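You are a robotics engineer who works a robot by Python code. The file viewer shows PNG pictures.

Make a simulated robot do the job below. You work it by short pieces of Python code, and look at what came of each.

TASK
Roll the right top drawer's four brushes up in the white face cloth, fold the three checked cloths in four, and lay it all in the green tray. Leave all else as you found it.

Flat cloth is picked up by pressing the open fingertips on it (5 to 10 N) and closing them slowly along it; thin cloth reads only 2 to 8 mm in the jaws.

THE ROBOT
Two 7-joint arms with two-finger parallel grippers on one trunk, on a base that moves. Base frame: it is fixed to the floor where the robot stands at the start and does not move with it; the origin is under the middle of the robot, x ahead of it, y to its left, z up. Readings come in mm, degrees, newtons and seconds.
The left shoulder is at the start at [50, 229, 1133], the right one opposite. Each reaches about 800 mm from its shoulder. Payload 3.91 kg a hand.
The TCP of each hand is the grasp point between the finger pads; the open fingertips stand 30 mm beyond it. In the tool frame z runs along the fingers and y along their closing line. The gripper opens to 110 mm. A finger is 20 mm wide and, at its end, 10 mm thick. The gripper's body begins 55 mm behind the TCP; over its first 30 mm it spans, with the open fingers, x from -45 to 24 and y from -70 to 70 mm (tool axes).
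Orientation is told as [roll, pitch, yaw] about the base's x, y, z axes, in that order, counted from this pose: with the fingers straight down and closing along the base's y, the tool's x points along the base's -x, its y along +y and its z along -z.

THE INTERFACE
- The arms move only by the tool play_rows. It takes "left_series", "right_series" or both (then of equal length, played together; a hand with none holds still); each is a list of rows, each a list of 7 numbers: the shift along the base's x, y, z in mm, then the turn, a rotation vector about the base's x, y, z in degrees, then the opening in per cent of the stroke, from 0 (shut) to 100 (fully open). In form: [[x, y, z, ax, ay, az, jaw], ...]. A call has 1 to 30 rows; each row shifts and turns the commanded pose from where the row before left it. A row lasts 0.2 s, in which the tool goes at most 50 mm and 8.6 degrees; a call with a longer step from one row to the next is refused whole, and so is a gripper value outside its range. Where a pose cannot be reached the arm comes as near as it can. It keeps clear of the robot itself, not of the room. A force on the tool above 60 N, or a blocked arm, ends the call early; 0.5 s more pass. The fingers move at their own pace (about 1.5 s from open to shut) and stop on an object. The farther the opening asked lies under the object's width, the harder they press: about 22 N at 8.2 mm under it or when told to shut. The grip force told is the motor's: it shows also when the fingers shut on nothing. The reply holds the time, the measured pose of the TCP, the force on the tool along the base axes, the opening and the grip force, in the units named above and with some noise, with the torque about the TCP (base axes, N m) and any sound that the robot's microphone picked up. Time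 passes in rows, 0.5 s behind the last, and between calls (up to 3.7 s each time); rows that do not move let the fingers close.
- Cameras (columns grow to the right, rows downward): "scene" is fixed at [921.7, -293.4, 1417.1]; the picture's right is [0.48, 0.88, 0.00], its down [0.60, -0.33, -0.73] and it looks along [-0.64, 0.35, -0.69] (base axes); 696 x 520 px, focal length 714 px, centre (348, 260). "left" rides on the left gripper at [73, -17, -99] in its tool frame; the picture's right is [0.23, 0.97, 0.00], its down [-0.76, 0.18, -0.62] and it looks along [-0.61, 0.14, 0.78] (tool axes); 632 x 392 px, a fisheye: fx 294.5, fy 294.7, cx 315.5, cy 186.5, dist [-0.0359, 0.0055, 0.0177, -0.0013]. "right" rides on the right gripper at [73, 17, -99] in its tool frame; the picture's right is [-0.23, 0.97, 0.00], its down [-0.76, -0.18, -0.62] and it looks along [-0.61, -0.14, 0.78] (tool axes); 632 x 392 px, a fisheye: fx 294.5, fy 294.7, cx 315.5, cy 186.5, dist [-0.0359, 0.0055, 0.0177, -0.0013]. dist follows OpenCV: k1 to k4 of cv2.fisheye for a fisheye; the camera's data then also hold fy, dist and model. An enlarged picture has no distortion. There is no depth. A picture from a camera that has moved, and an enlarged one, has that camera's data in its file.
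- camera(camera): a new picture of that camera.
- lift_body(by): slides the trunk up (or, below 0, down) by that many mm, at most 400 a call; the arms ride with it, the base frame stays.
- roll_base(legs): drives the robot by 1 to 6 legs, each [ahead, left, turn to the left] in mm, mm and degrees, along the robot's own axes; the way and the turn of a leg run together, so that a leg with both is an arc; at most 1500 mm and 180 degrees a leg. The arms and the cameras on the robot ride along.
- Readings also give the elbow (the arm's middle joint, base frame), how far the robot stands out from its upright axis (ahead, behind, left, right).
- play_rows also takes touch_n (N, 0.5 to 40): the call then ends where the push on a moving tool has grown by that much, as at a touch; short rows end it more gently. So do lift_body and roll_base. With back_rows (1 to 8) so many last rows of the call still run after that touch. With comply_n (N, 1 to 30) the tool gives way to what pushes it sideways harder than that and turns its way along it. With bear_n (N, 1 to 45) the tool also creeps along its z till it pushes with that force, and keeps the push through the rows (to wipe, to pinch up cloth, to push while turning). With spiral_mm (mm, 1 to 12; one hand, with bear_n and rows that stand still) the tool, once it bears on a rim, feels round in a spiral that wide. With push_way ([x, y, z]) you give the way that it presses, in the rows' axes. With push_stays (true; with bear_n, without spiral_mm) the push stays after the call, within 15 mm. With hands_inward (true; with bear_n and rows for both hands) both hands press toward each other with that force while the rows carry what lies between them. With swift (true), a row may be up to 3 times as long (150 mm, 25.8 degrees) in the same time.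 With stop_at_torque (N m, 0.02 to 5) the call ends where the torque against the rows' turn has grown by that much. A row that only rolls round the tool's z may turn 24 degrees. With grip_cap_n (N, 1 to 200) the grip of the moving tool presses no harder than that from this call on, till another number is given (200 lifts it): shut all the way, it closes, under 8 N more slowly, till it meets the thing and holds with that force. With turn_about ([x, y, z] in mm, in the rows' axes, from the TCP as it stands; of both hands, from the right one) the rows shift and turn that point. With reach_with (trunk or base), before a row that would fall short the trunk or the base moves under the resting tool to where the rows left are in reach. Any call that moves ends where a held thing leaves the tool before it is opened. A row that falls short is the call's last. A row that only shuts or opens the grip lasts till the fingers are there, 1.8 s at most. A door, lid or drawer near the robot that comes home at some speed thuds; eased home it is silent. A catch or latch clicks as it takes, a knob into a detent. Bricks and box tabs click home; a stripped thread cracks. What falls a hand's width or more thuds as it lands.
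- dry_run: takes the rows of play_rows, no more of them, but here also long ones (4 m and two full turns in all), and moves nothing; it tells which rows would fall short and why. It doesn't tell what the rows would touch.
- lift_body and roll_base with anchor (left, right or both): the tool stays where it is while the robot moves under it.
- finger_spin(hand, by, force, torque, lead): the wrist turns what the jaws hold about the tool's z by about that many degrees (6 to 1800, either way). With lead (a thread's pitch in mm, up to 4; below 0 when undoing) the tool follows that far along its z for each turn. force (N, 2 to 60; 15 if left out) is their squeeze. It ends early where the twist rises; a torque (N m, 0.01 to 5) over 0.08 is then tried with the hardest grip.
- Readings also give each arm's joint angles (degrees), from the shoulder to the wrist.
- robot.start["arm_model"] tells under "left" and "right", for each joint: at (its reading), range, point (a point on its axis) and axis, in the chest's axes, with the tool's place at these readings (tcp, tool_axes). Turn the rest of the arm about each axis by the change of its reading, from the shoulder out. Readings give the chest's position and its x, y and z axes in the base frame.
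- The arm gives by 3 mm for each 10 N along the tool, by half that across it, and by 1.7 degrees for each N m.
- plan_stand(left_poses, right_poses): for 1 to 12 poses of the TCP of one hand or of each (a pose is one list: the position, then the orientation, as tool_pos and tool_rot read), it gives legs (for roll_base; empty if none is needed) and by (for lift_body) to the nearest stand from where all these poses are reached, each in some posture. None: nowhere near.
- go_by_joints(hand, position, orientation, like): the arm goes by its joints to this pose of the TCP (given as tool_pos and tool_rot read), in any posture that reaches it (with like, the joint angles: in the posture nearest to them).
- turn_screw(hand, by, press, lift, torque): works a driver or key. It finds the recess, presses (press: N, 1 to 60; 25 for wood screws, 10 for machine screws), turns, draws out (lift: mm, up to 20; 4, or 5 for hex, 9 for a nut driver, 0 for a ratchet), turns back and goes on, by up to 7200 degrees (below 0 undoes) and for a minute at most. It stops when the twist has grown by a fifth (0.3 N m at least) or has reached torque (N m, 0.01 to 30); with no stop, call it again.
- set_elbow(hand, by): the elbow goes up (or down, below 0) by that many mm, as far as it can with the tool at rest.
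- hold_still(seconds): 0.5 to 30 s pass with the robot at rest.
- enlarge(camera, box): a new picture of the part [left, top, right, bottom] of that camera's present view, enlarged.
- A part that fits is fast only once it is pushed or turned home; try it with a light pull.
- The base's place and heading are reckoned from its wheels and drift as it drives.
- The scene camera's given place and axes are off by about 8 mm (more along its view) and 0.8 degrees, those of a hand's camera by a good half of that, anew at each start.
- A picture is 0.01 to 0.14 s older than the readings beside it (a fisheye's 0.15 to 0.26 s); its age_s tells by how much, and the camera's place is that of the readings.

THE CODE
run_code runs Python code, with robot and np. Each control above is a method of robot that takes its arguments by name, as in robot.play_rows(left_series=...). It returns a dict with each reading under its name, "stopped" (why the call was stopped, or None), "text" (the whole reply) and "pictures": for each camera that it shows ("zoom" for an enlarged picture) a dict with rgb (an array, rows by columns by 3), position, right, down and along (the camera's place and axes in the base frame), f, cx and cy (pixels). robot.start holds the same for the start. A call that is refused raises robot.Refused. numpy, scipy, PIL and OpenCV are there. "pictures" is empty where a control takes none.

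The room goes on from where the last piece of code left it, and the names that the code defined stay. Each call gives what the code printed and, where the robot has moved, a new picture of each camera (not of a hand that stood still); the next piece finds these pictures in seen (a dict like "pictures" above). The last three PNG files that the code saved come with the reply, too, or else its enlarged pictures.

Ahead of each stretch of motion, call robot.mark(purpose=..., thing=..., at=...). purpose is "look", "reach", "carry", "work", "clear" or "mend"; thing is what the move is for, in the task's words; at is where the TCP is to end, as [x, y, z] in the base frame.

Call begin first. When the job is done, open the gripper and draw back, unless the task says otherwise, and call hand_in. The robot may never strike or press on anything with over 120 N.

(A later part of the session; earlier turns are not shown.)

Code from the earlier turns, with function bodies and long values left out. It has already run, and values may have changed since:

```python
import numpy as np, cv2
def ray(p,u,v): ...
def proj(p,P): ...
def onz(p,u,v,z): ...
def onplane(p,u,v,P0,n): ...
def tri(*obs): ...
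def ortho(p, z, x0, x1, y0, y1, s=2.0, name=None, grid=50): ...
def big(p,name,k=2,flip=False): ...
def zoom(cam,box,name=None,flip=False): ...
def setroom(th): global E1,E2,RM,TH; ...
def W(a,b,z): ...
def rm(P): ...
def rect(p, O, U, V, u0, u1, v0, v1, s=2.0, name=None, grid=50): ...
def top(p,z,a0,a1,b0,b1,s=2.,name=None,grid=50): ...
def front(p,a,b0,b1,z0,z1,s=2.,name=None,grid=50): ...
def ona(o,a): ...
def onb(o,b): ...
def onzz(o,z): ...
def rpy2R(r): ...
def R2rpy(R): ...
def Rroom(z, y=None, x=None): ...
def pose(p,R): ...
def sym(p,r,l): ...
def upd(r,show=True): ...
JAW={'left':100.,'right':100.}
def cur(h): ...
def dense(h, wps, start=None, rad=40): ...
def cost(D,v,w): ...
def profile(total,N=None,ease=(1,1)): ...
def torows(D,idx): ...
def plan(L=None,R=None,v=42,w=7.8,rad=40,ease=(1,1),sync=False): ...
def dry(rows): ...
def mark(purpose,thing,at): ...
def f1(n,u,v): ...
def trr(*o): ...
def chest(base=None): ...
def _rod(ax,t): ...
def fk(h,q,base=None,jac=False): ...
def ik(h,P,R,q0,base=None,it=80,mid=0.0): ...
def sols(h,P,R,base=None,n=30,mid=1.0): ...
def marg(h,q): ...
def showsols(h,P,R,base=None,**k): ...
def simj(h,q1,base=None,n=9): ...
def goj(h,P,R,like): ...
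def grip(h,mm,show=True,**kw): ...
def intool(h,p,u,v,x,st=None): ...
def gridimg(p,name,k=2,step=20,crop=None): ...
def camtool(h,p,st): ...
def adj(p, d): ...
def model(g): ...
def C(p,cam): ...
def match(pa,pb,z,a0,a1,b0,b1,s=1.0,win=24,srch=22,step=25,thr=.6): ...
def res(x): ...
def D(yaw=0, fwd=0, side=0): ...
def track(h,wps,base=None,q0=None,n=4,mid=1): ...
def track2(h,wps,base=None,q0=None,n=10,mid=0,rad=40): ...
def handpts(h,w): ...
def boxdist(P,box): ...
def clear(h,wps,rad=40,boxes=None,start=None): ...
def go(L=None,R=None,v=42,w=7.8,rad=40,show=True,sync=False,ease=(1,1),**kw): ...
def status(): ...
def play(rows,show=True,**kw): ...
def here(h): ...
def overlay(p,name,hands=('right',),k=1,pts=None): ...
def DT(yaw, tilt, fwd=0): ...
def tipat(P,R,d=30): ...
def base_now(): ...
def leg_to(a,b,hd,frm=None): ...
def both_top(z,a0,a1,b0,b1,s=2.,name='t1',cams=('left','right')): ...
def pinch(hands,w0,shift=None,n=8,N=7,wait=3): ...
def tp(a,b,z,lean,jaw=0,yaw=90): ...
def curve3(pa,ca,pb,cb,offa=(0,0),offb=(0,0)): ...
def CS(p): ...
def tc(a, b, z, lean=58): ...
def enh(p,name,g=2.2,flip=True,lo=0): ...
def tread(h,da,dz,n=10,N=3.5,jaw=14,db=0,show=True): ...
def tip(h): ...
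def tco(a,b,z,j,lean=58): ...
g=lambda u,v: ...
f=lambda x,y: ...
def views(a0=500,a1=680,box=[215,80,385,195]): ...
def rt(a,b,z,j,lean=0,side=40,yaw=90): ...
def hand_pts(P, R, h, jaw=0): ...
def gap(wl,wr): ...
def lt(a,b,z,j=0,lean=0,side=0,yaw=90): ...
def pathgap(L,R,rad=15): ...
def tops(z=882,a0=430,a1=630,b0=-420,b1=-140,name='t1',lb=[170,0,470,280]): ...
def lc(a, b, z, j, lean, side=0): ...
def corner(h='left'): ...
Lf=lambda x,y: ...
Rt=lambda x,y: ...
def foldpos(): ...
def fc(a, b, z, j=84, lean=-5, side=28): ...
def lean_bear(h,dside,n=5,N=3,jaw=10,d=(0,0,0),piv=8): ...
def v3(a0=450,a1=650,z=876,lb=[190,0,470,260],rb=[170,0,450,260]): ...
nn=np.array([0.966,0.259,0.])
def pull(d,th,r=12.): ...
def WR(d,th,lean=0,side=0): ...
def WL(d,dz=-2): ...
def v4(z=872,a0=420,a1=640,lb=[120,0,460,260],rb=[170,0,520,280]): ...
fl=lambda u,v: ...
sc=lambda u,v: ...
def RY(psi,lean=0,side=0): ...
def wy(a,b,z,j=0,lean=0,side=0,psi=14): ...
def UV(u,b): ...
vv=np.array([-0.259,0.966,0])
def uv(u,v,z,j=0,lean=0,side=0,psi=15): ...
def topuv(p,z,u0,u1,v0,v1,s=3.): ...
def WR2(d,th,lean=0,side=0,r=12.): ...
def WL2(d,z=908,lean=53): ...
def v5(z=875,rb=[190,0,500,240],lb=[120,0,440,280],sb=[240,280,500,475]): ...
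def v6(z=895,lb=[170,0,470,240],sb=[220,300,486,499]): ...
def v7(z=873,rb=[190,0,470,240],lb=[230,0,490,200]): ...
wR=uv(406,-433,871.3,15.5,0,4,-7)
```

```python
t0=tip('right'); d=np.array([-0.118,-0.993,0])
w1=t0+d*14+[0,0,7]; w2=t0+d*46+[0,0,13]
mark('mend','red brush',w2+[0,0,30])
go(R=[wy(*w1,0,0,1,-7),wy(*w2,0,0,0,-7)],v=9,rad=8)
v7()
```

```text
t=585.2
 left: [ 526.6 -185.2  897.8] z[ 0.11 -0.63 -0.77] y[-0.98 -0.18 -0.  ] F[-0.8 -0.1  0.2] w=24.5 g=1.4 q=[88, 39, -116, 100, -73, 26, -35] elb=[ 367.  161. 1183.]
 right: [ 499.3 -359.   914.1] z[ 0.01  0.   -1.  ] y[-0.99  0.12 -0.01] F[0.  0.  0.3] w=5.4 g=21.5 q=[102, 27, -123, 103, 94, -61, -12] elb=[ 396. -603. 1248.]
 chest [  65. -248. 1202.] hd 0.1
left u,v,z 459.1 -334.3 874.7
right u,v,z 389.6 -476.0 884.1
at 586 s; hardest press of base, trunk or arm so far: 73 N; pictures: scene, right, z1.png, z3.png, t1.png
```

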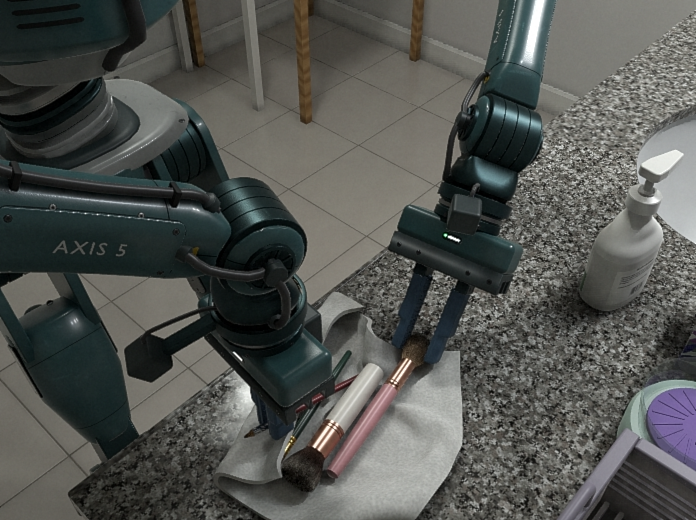

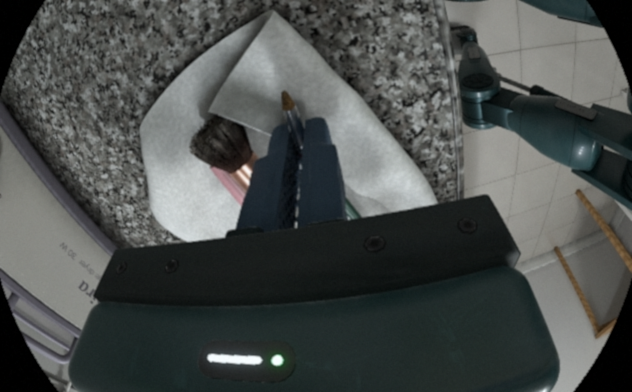

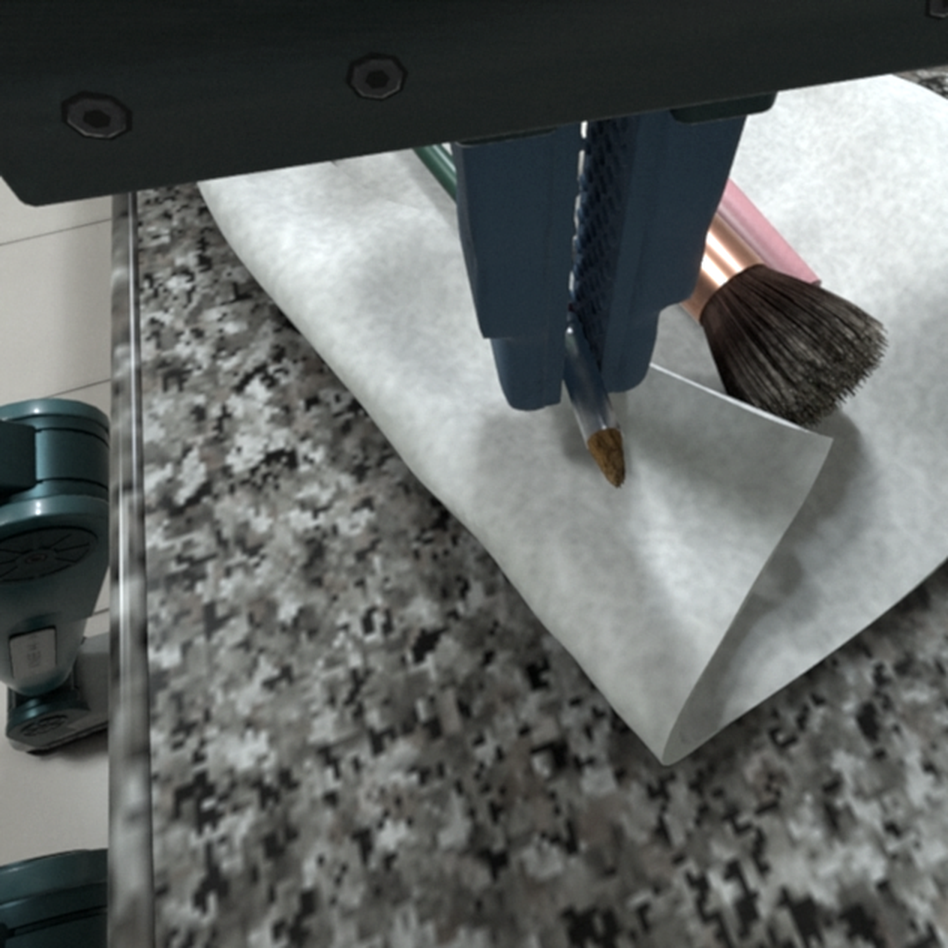

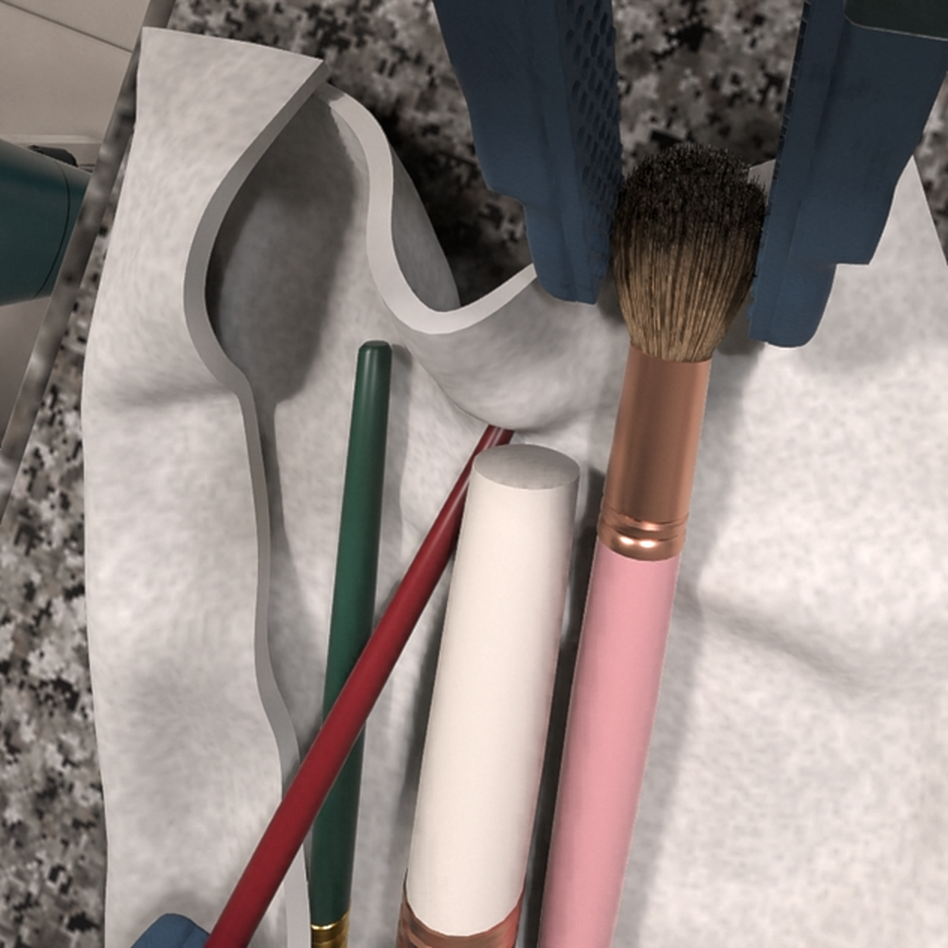

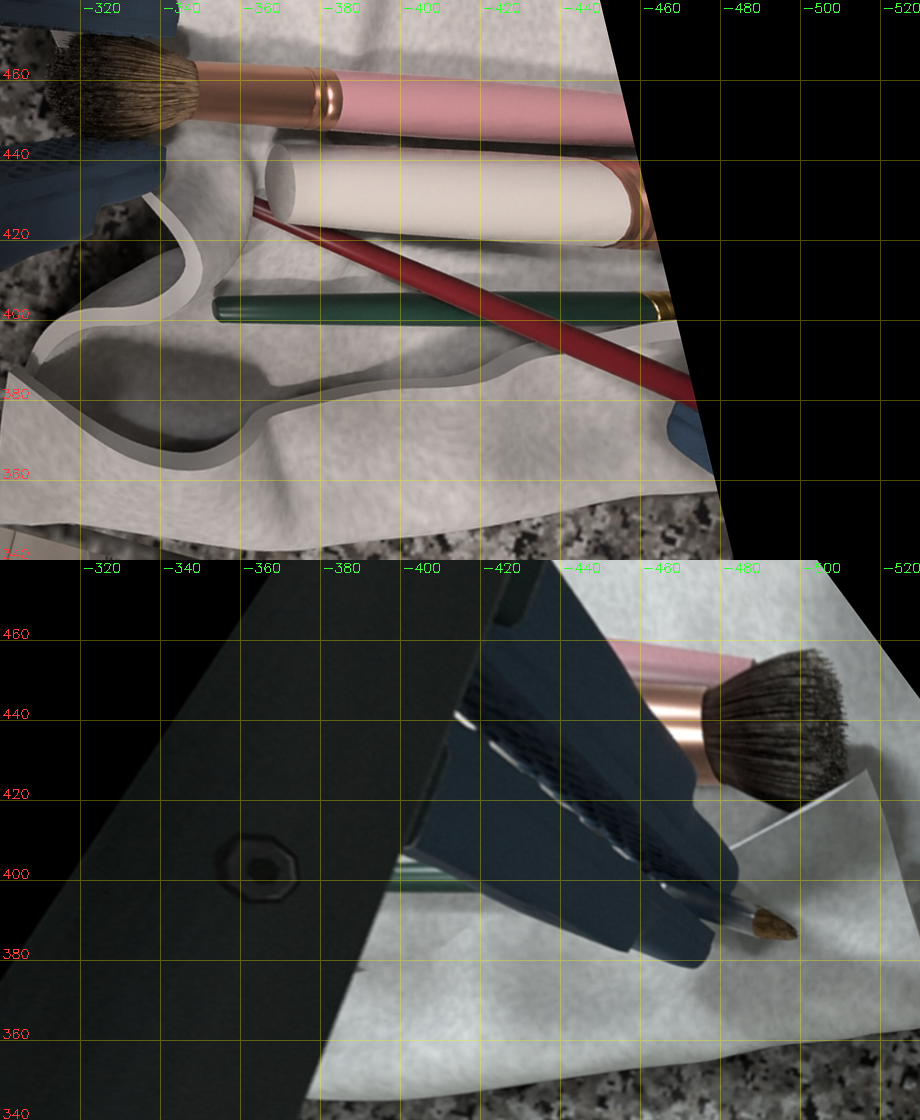

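```python
wL=uv(457.5,-351,872.5,24,0,-40,10)
print(min(pathgap([uv(458.5,-341,880,24,0,-40,10),wL],[(here('right'),cur('right')[1],5)],8)))
mark('mend','pink brush',wL[0])
a=[uv(458.5,-340,880,None,0,-40,10),uv(458,-349,879,None,0,-40,10),uv(457.5,-351,873,None,0,-40,10)]
go(L=a,v=8,rad=5,show=False)
j=JAW['left']
print(JAW)
play({'left_series':[[0,0,0,0,0,0,j/1.1 if j>1.01 else j*100]]*4},bear_n=4,push_way=[0,0,-1],push_stays=True)
v7()
```

```text
94.6
{'left': 21.8, 'right': 0.0}
t=588.7
 left: [ 530.  -201.6  893.7] z[ 0.11 -0.64 -0.76] y[-0.99 -0.17 -0.  ] F[-1.1  0.5  3.7] w=23.8 g=5.4 q=[86, 36, -115, 98, -72, 26, -36] elb=[ 374.  150. 1176.]
 right: [ 499.2 -358.8  914.1] z[ 0.01  0.   -1.  ] y[-0.99  0.12 -0.01] F[0.  0.  0.2] w=5.4 g=21.6 q=[102, 27, -123, 103, 94, -61, -12] elb=[ 396. -603. 1248.]
 chest [  65. -248. 1202.] hd 0.1
left u,v,z 458.0 -351.4 870.9
right u,v,z 389.4 -475.8 884.1
at 589 s; hardest press of base, trunk or arm so far: 73 N; pictures: scene, left, z1.png, z3.png, t1.png
```

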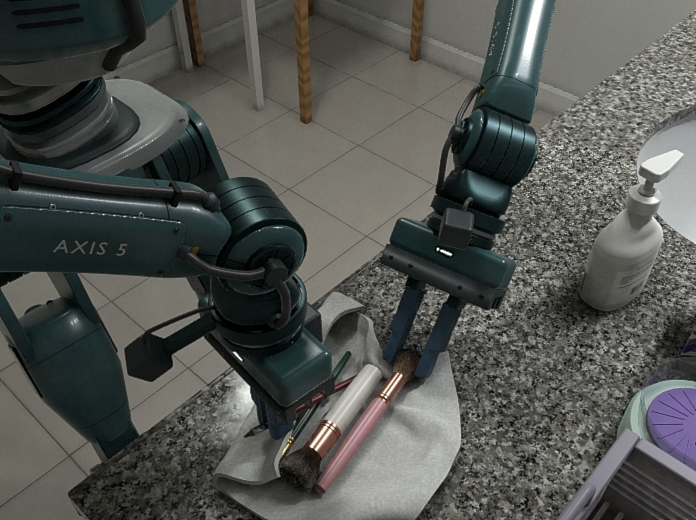

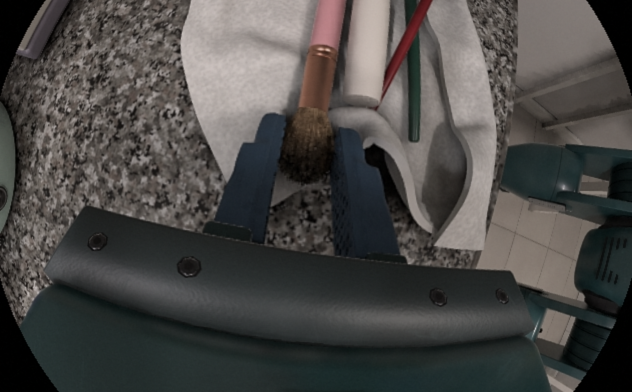

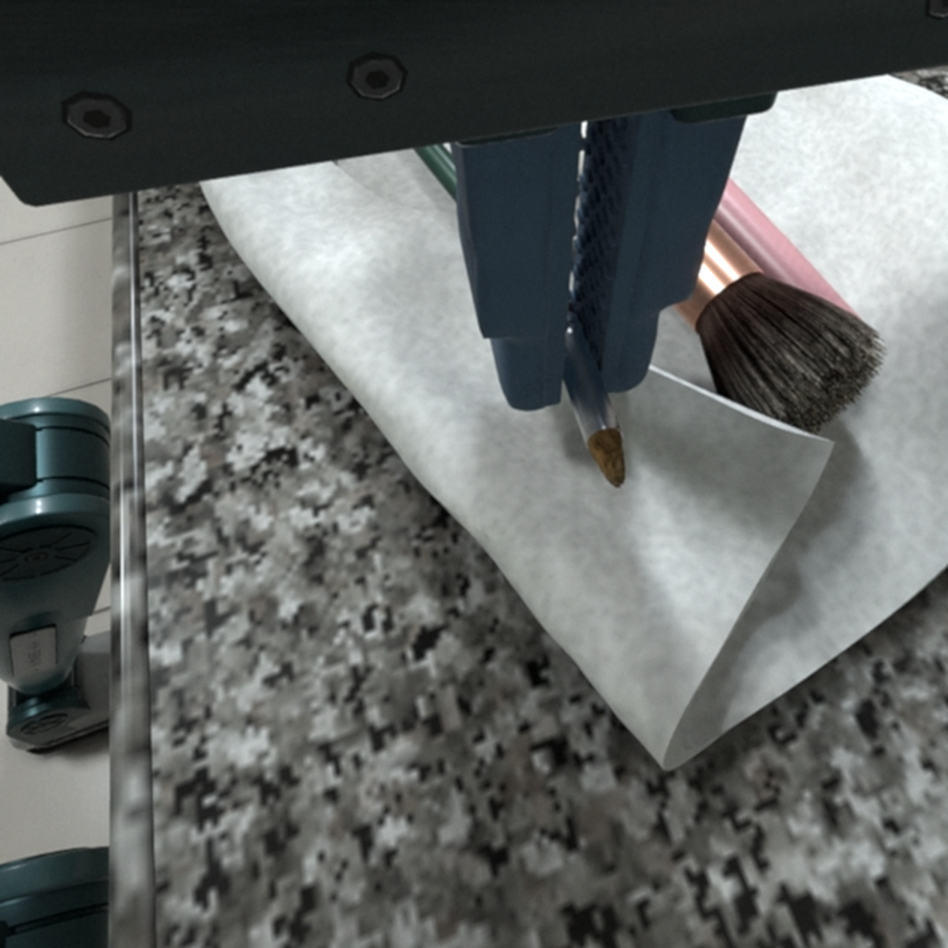

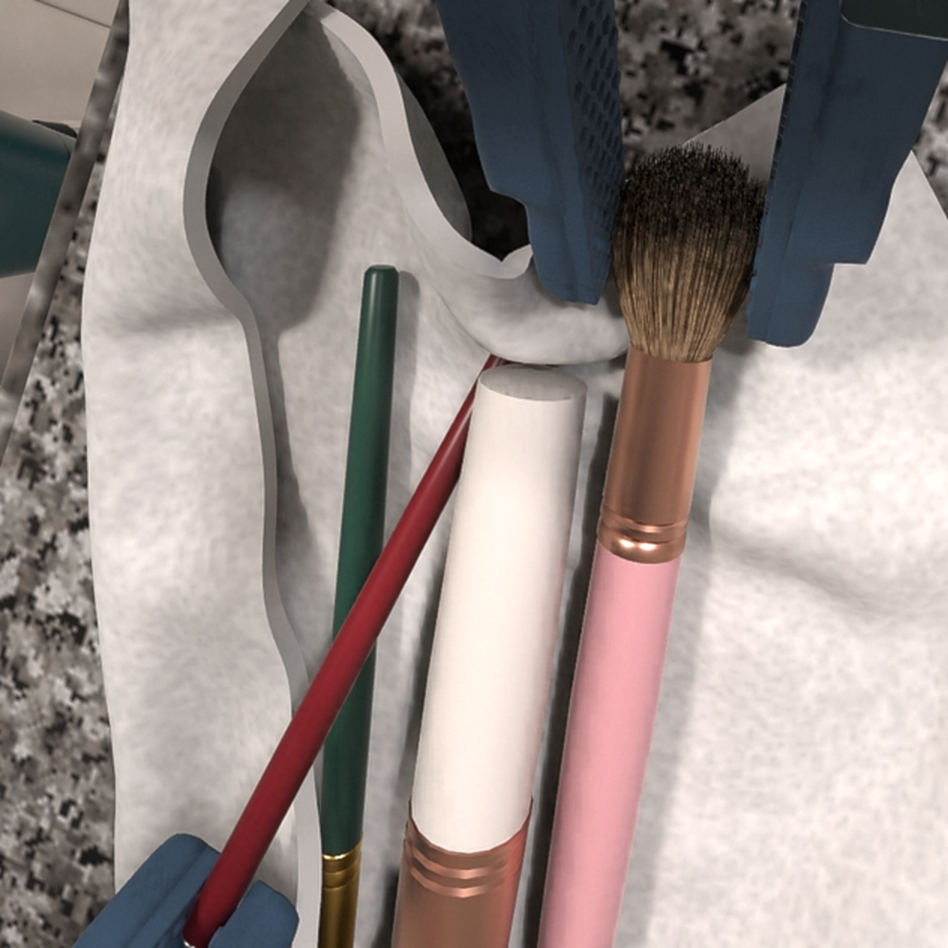

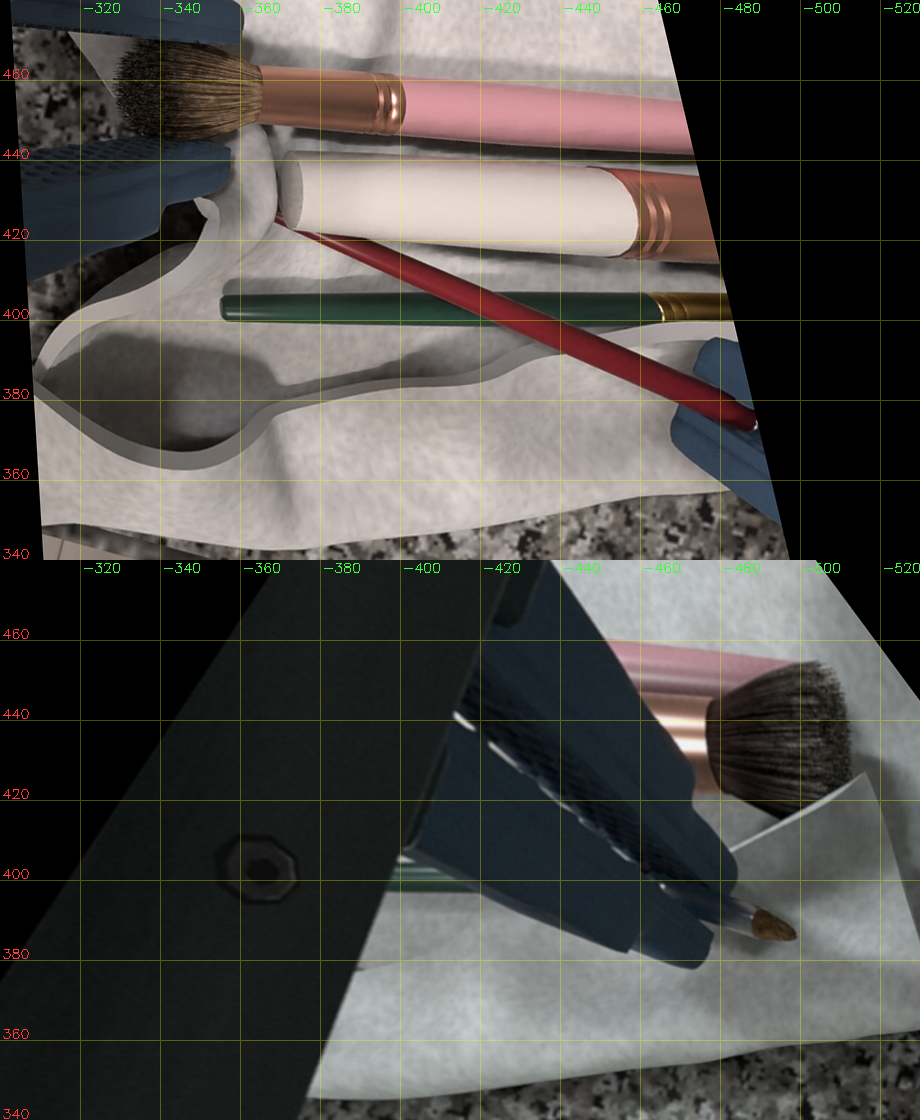

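```python
d=RM@(vv*24+nn*5)
j=21.8/1.1
mark('mend','white face cloth',here('left')+vv*24+nn*5)
play({'left_series':[[*map(float,d/6),0,0,0,j]]*6+[[0,0,0,0,0,0,j]]},bear_n=4,push_way=[0,0,-1],push_stays=True)
v7()
```

```text
t=590.3
 left: [ 528.  -177.7  893.8] z[ 0.11 -0.64 -0.76] y[-0.99 -0.17 -0.  ] F[-0.7 -0.9  4.1] w=23.8 g=6.2 q=[85, 40, -114, 99, -71, 28, -40] elb=[ 361.  169. 1173.]
 right: [ 498.8 -358.6  914.2] z[ 0.01  0.   -1.  ] y[-0.99  0.12 -0.01] F[0.  0.1 0.1] w=5.4 g=22.0 q=[102, 27, -123, 103, 94, -61, -12] elb=[ 396. -603. 1248.]
 chest [  65. -248. 1202.] hd 0.1
left u,v,z 462.2 -327.9 871.0
right u,v,z 389.2 -475.6 884.2
at 590 s; hardest press of base, trunk or arm so far: 73 N; pictures: scene, left, z1.png, z3.png, t1.png
```

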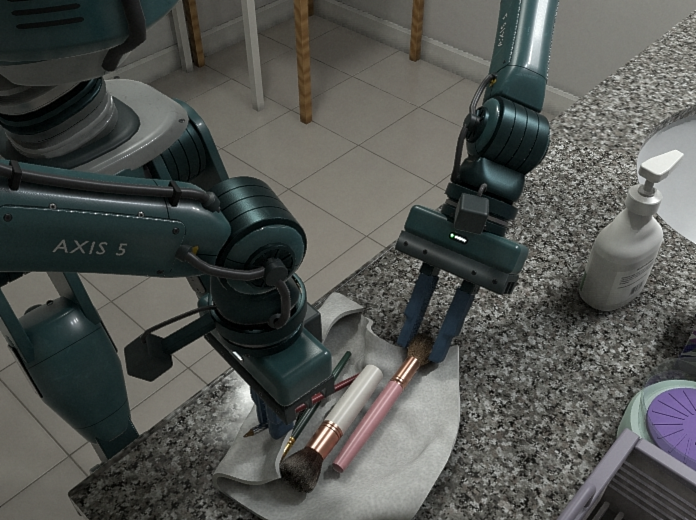

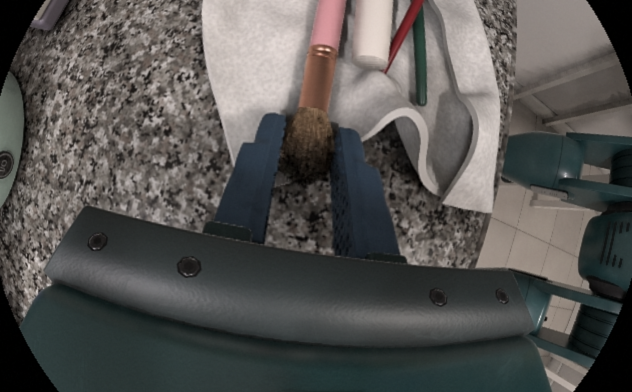

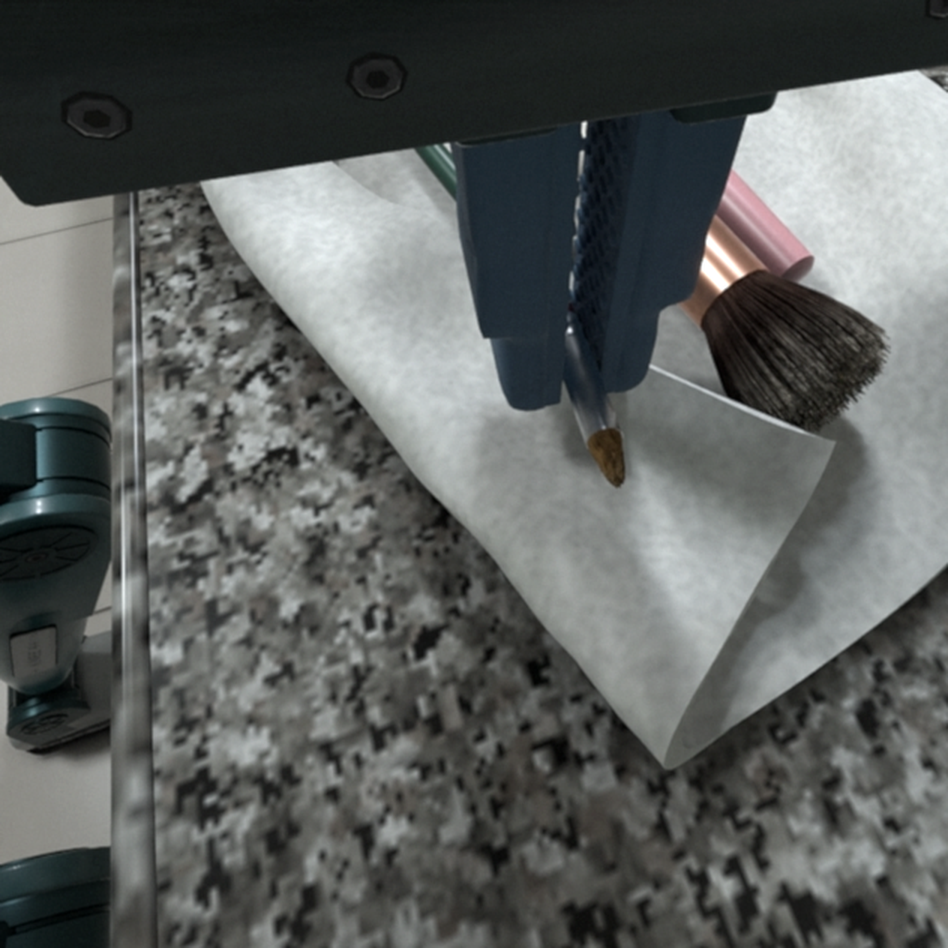

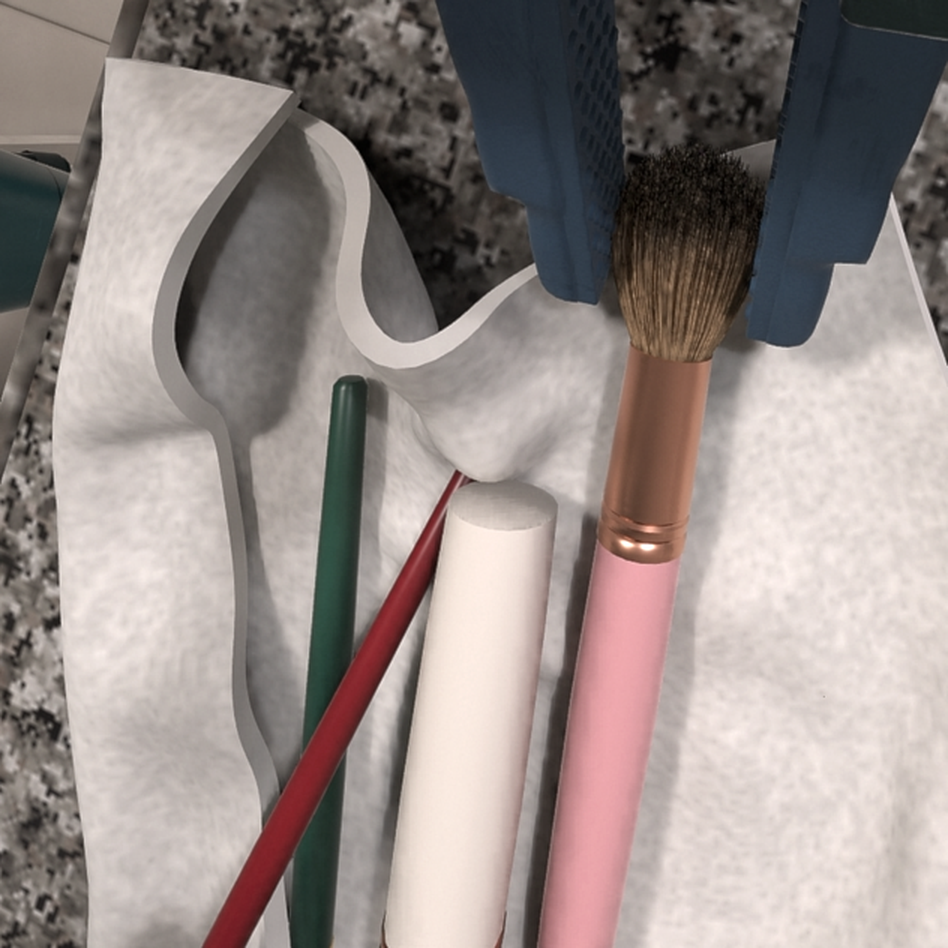

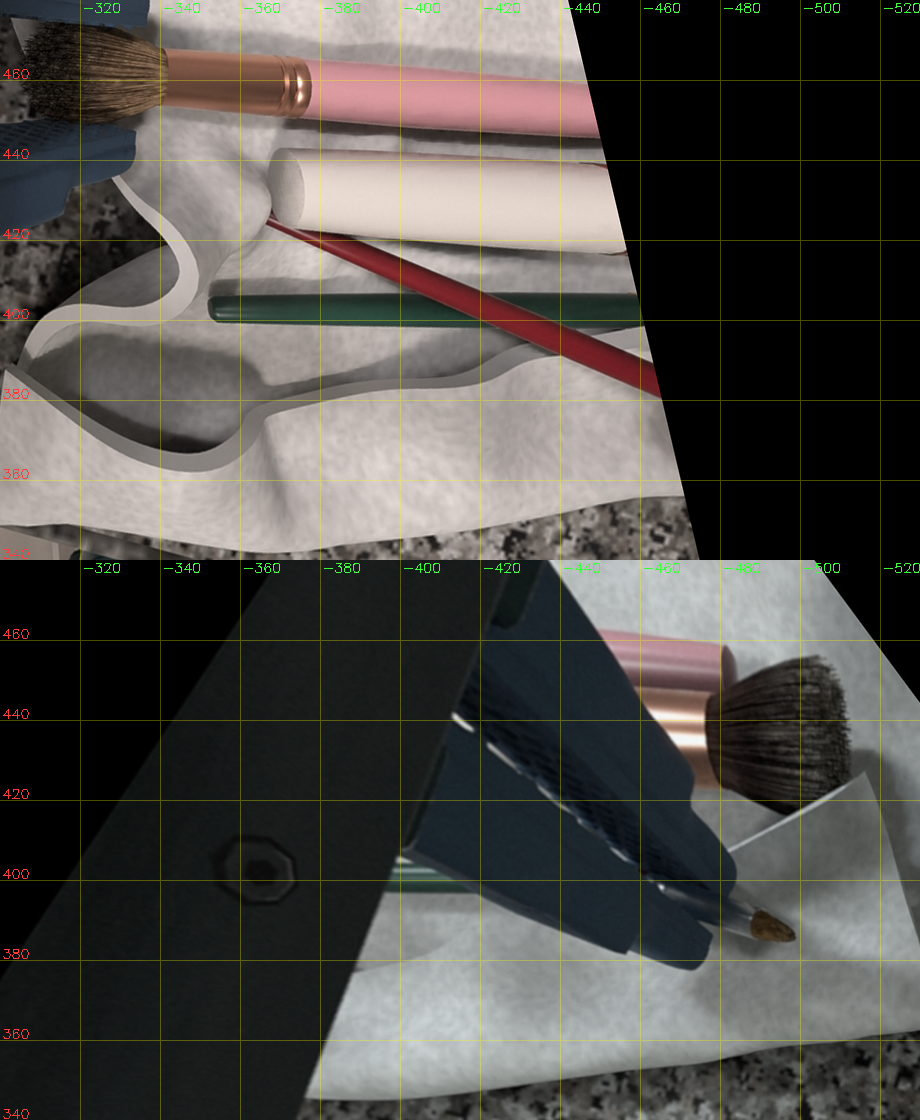

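```python
t0=tip('right'); d=np.array([-0.118,-0.993,0])
w2=t0+d*24+[0,0,4]
mark('mend','red brush',w2+[0,0,30])
go(R=[wy(*w2,0,0,0,-7)],v=8,rad=8)
v7()
```

```text
t=591.7
 left: [ 527.7 -177.4  893.8] z[ 0.11 -0.64 -0.76] y[-0.99 -0.17 -0.  ] F[-1.4 -0.3  4.5] w=23.6 g=5.6 q=[85, 40, -114, 99, -71, 28, -40] elb=[ 360.  169. 1174.]
 right: [ 496.3 -382.4  918.5] z[ 0.  0. -1.] y[-0.99  0.13  0.  ] F[0.5 0.7 0.2] w=5.4 g=21.7 q=[103, 31, -124, 105, 95, -61, -13] elb=[ 386. -621. 1254.]
 chest [  65. -248. 1204.] hd 0.1
left u,v,z 462.0 -327.4 871.0
right u,v,z 380.4 -497.9 888.5
at 592 s; hardest press of base, trunk or arm so far: 73 N; pictures: scene, right, z1.png, z3.png, t1.png
```

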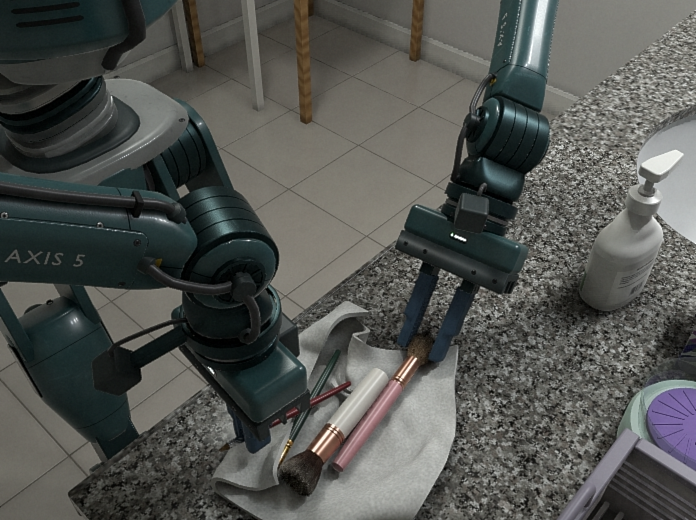

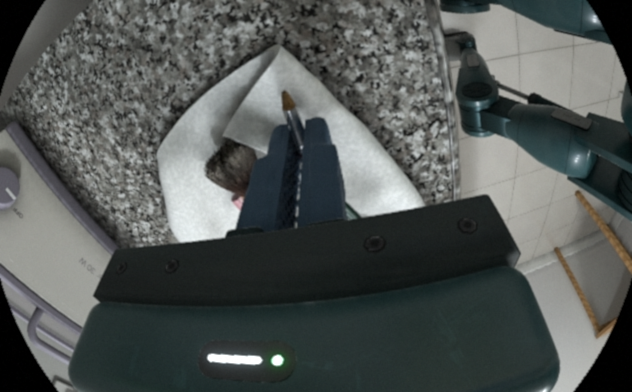

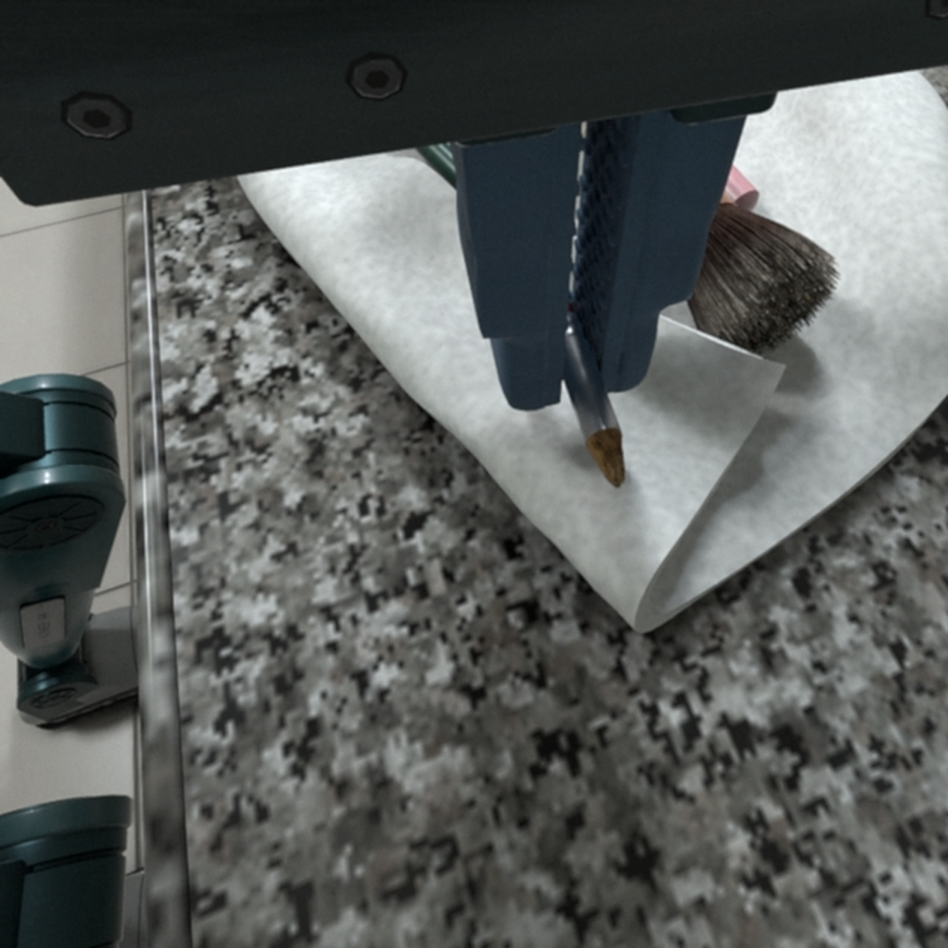

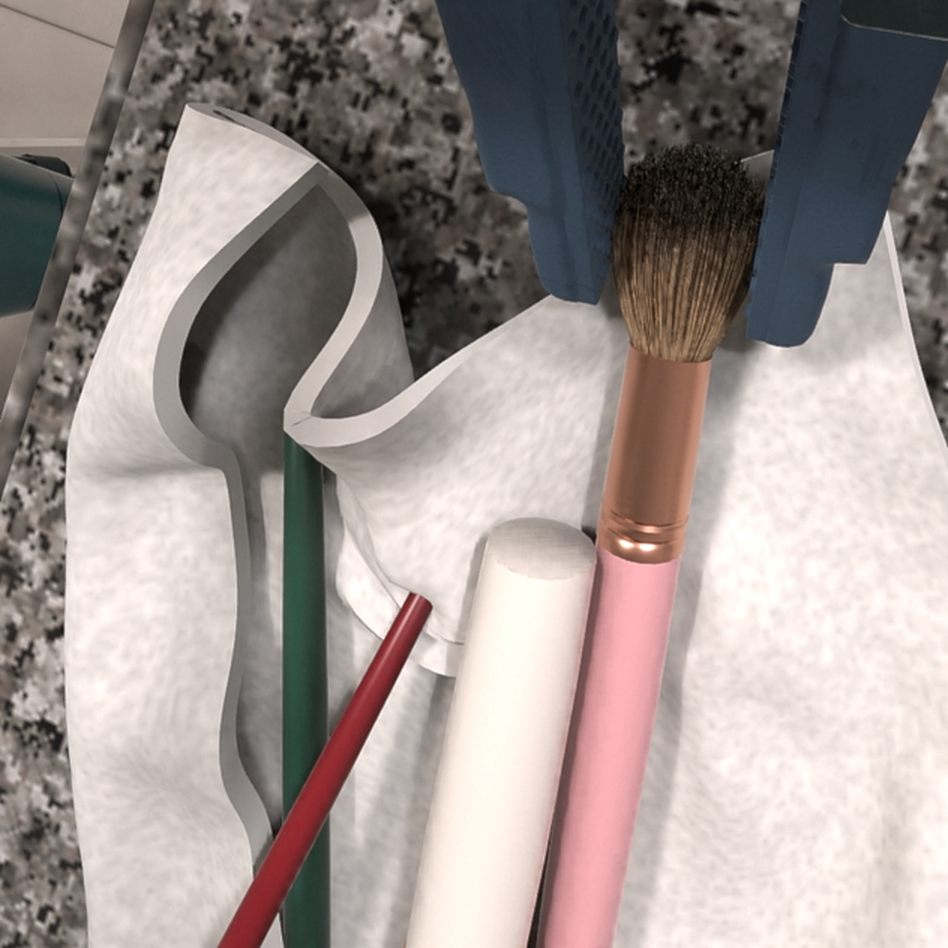

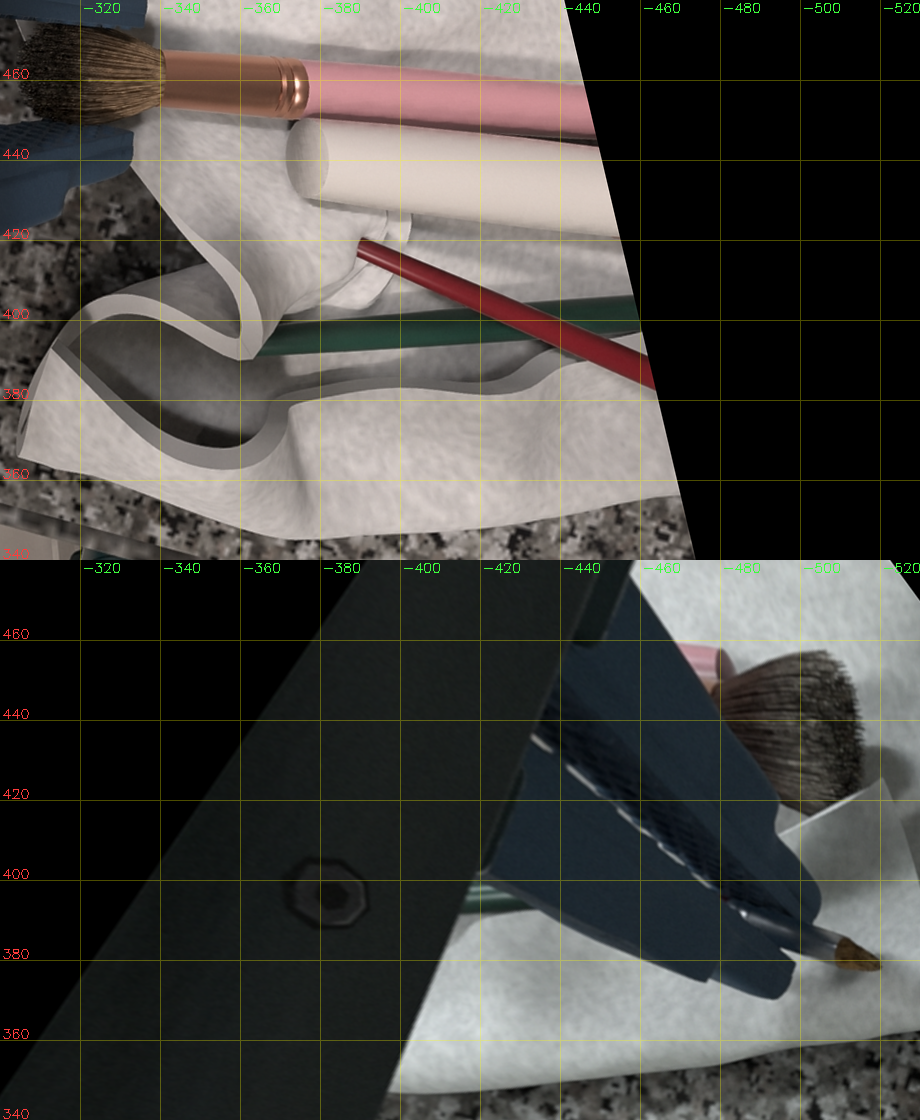

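```python
p=zoom('left',[340,5,420,85],'z3'); enh(p,'z3',1.1,True)
p=zoom('scene',[300,345,400,420],'z2'); enh(p,'z2',1.3,False)
r=robot.hold_still(seconds=0.5); print(r['text'][:900])
```

```text
t: 592.5
left_tool_pos: [556.6, 6.0, 893.8]
left_tool_rot: [0.0, 40.5, 118.8]
left_force: [-1.3, -0.6, 4.3]
left_mean force: [-1.34, -0.66, 4.36]
left_still pressing with: 4
left_torque: [-0.05, -0.12, 0.06]
left_grip_width: 23.6
left_grasp_force: 5.4
left_joint angles: [85.1, 40.4, -114.2, 98.7, -70.9, 27.5, -40.0]
left_elbow: [284.8, 277.9, 1174.0]
right_tool_pos: [594.3, -197.8, 918.4]
right_tool_rot: [0.0, 0.0, 101.9]
right_force: [0.3, 0.8, 0.2]
right_mean force: [0.11, 0.81, 0.2]
right_torque: [0.08, 0.08, -0.01]
right_grip_width: 5.4
right_grasp_force: 21.9
right_joint angles: [102.9, 30.8, -124.4, 104.7, 94.6, -60.7, -13.2]
right_elbow: [569.0, -459.3, 1253.9]
trunk travel left (down, up): [-423.0, 80.0]
robot x, y, heading: [144.3, -214.5, 19.2]
stands out: [520.0, 300.0, 490.0, 440.0]
chest position: [142.7, -212.6, 1203.6]
chest axes: [[0.9438, 0.3306, 0.0004], [-0.3306, 0.943
at 592 s; hardest press of base, trunk or arm so far: 73 N; pictures: scene, z3.png, z2.png
```

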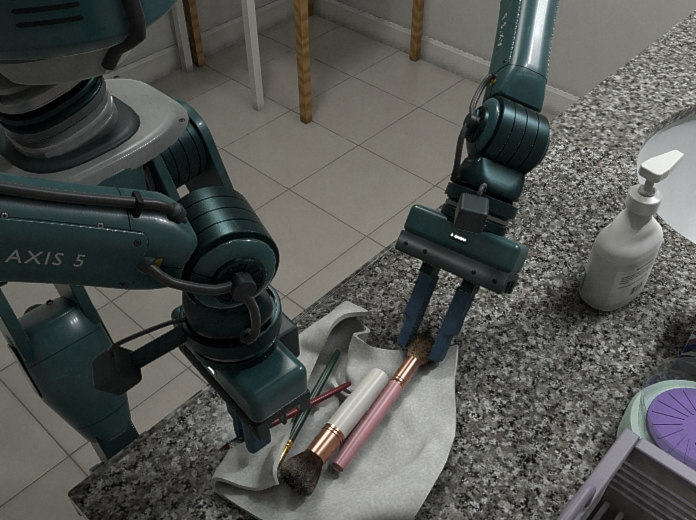

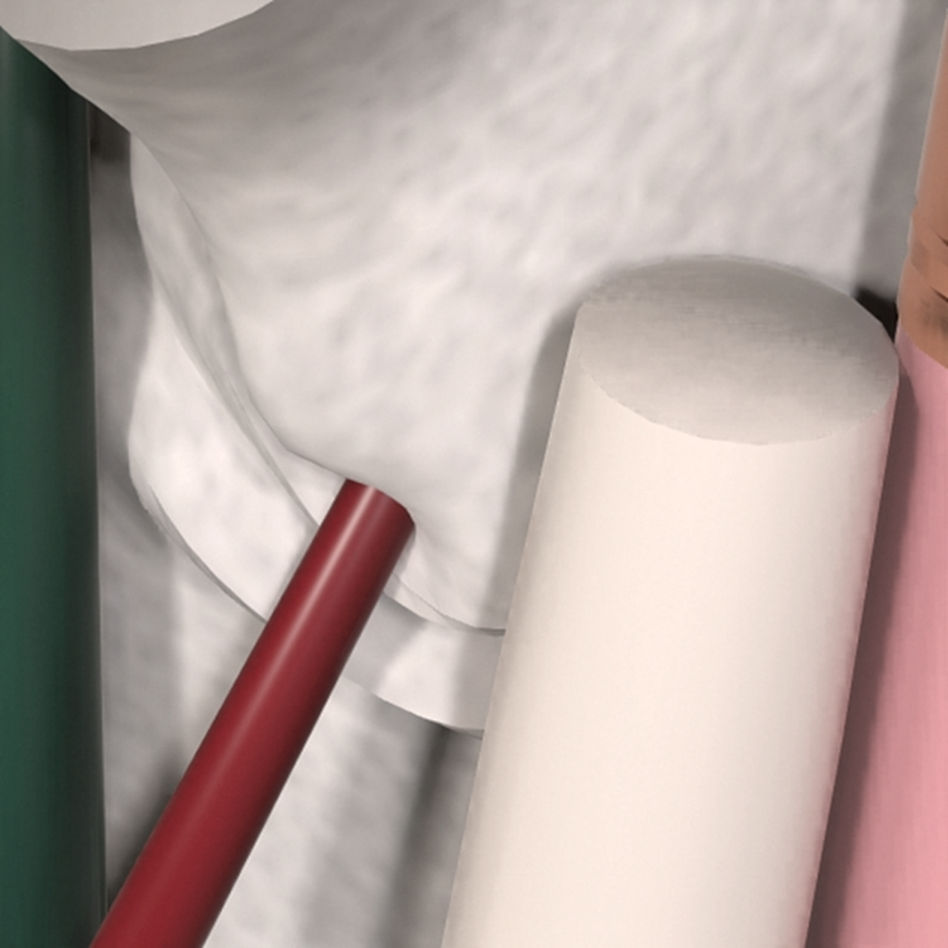

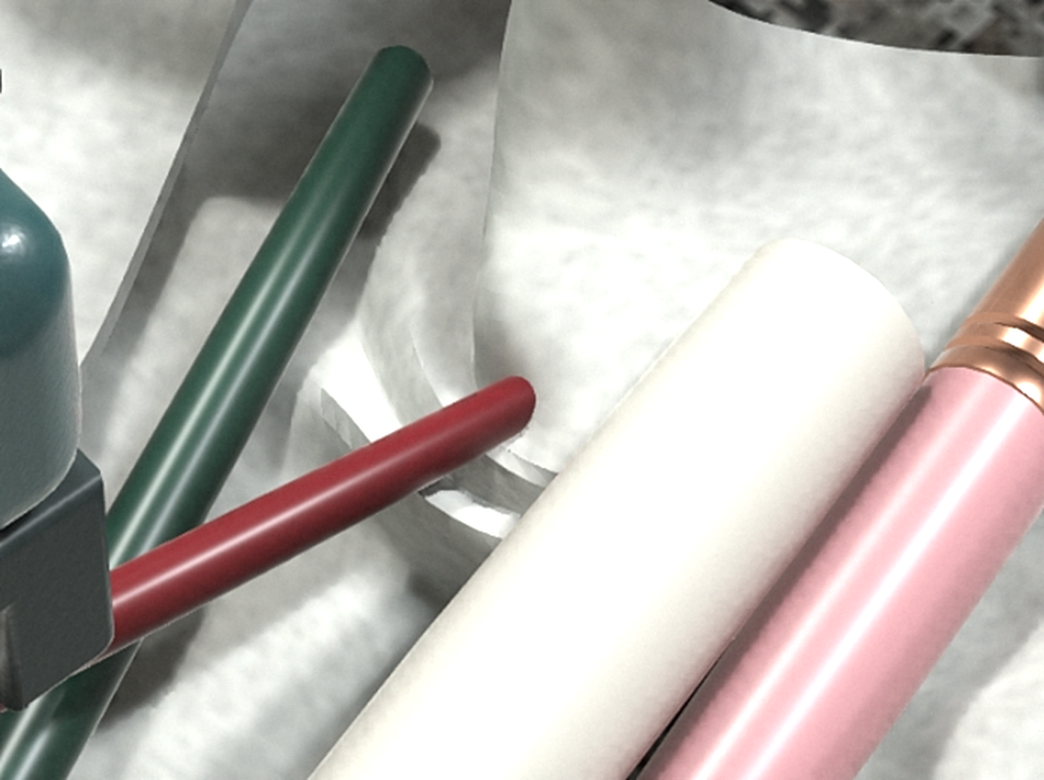

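```python
t0=tip('right'); d=np.array([-0.118,-0.993,0])
w2=t0+d*16+[0,0,2]
go(R=[wy(*w2,0,0,0,-7)],v=4,rad=8,touch_n=3.5)
v7(lb=[260,0,490,170])
```

```text
t=597.8
 left: [ 527.6 -177.5  893.8] z[ 0.11 -0.64 -0.76] y[-0.99 -0.17 -0.  ] F[-1.6 -0.2  4.2] w=23.6 g=5.4 q=[85, 40, -114, 99, -71, 28, -40] elb=[ 360.  169. 1174.]
 right: [ 494.2 -398.2  920.1] z[ 0.  0. -1.] y[-0.99  0.12  0.  ] F[0.5 1.  0.2] w=5.4 g=21.9 q=[104, 34, -125, 106, 94, -61, -15] elb=[ 378. -635. 1255.]
 chest [  65. -248. 1204.] hd 0.1
left u,v,z 461.8 -327.5 871.0
right u,v,z 374.3 -512.7 890.1
at 598 s; hardest press of base, trunk or arm so far: 73 N; pictures: scene, right, z1.png, z3.png, t1.png
```

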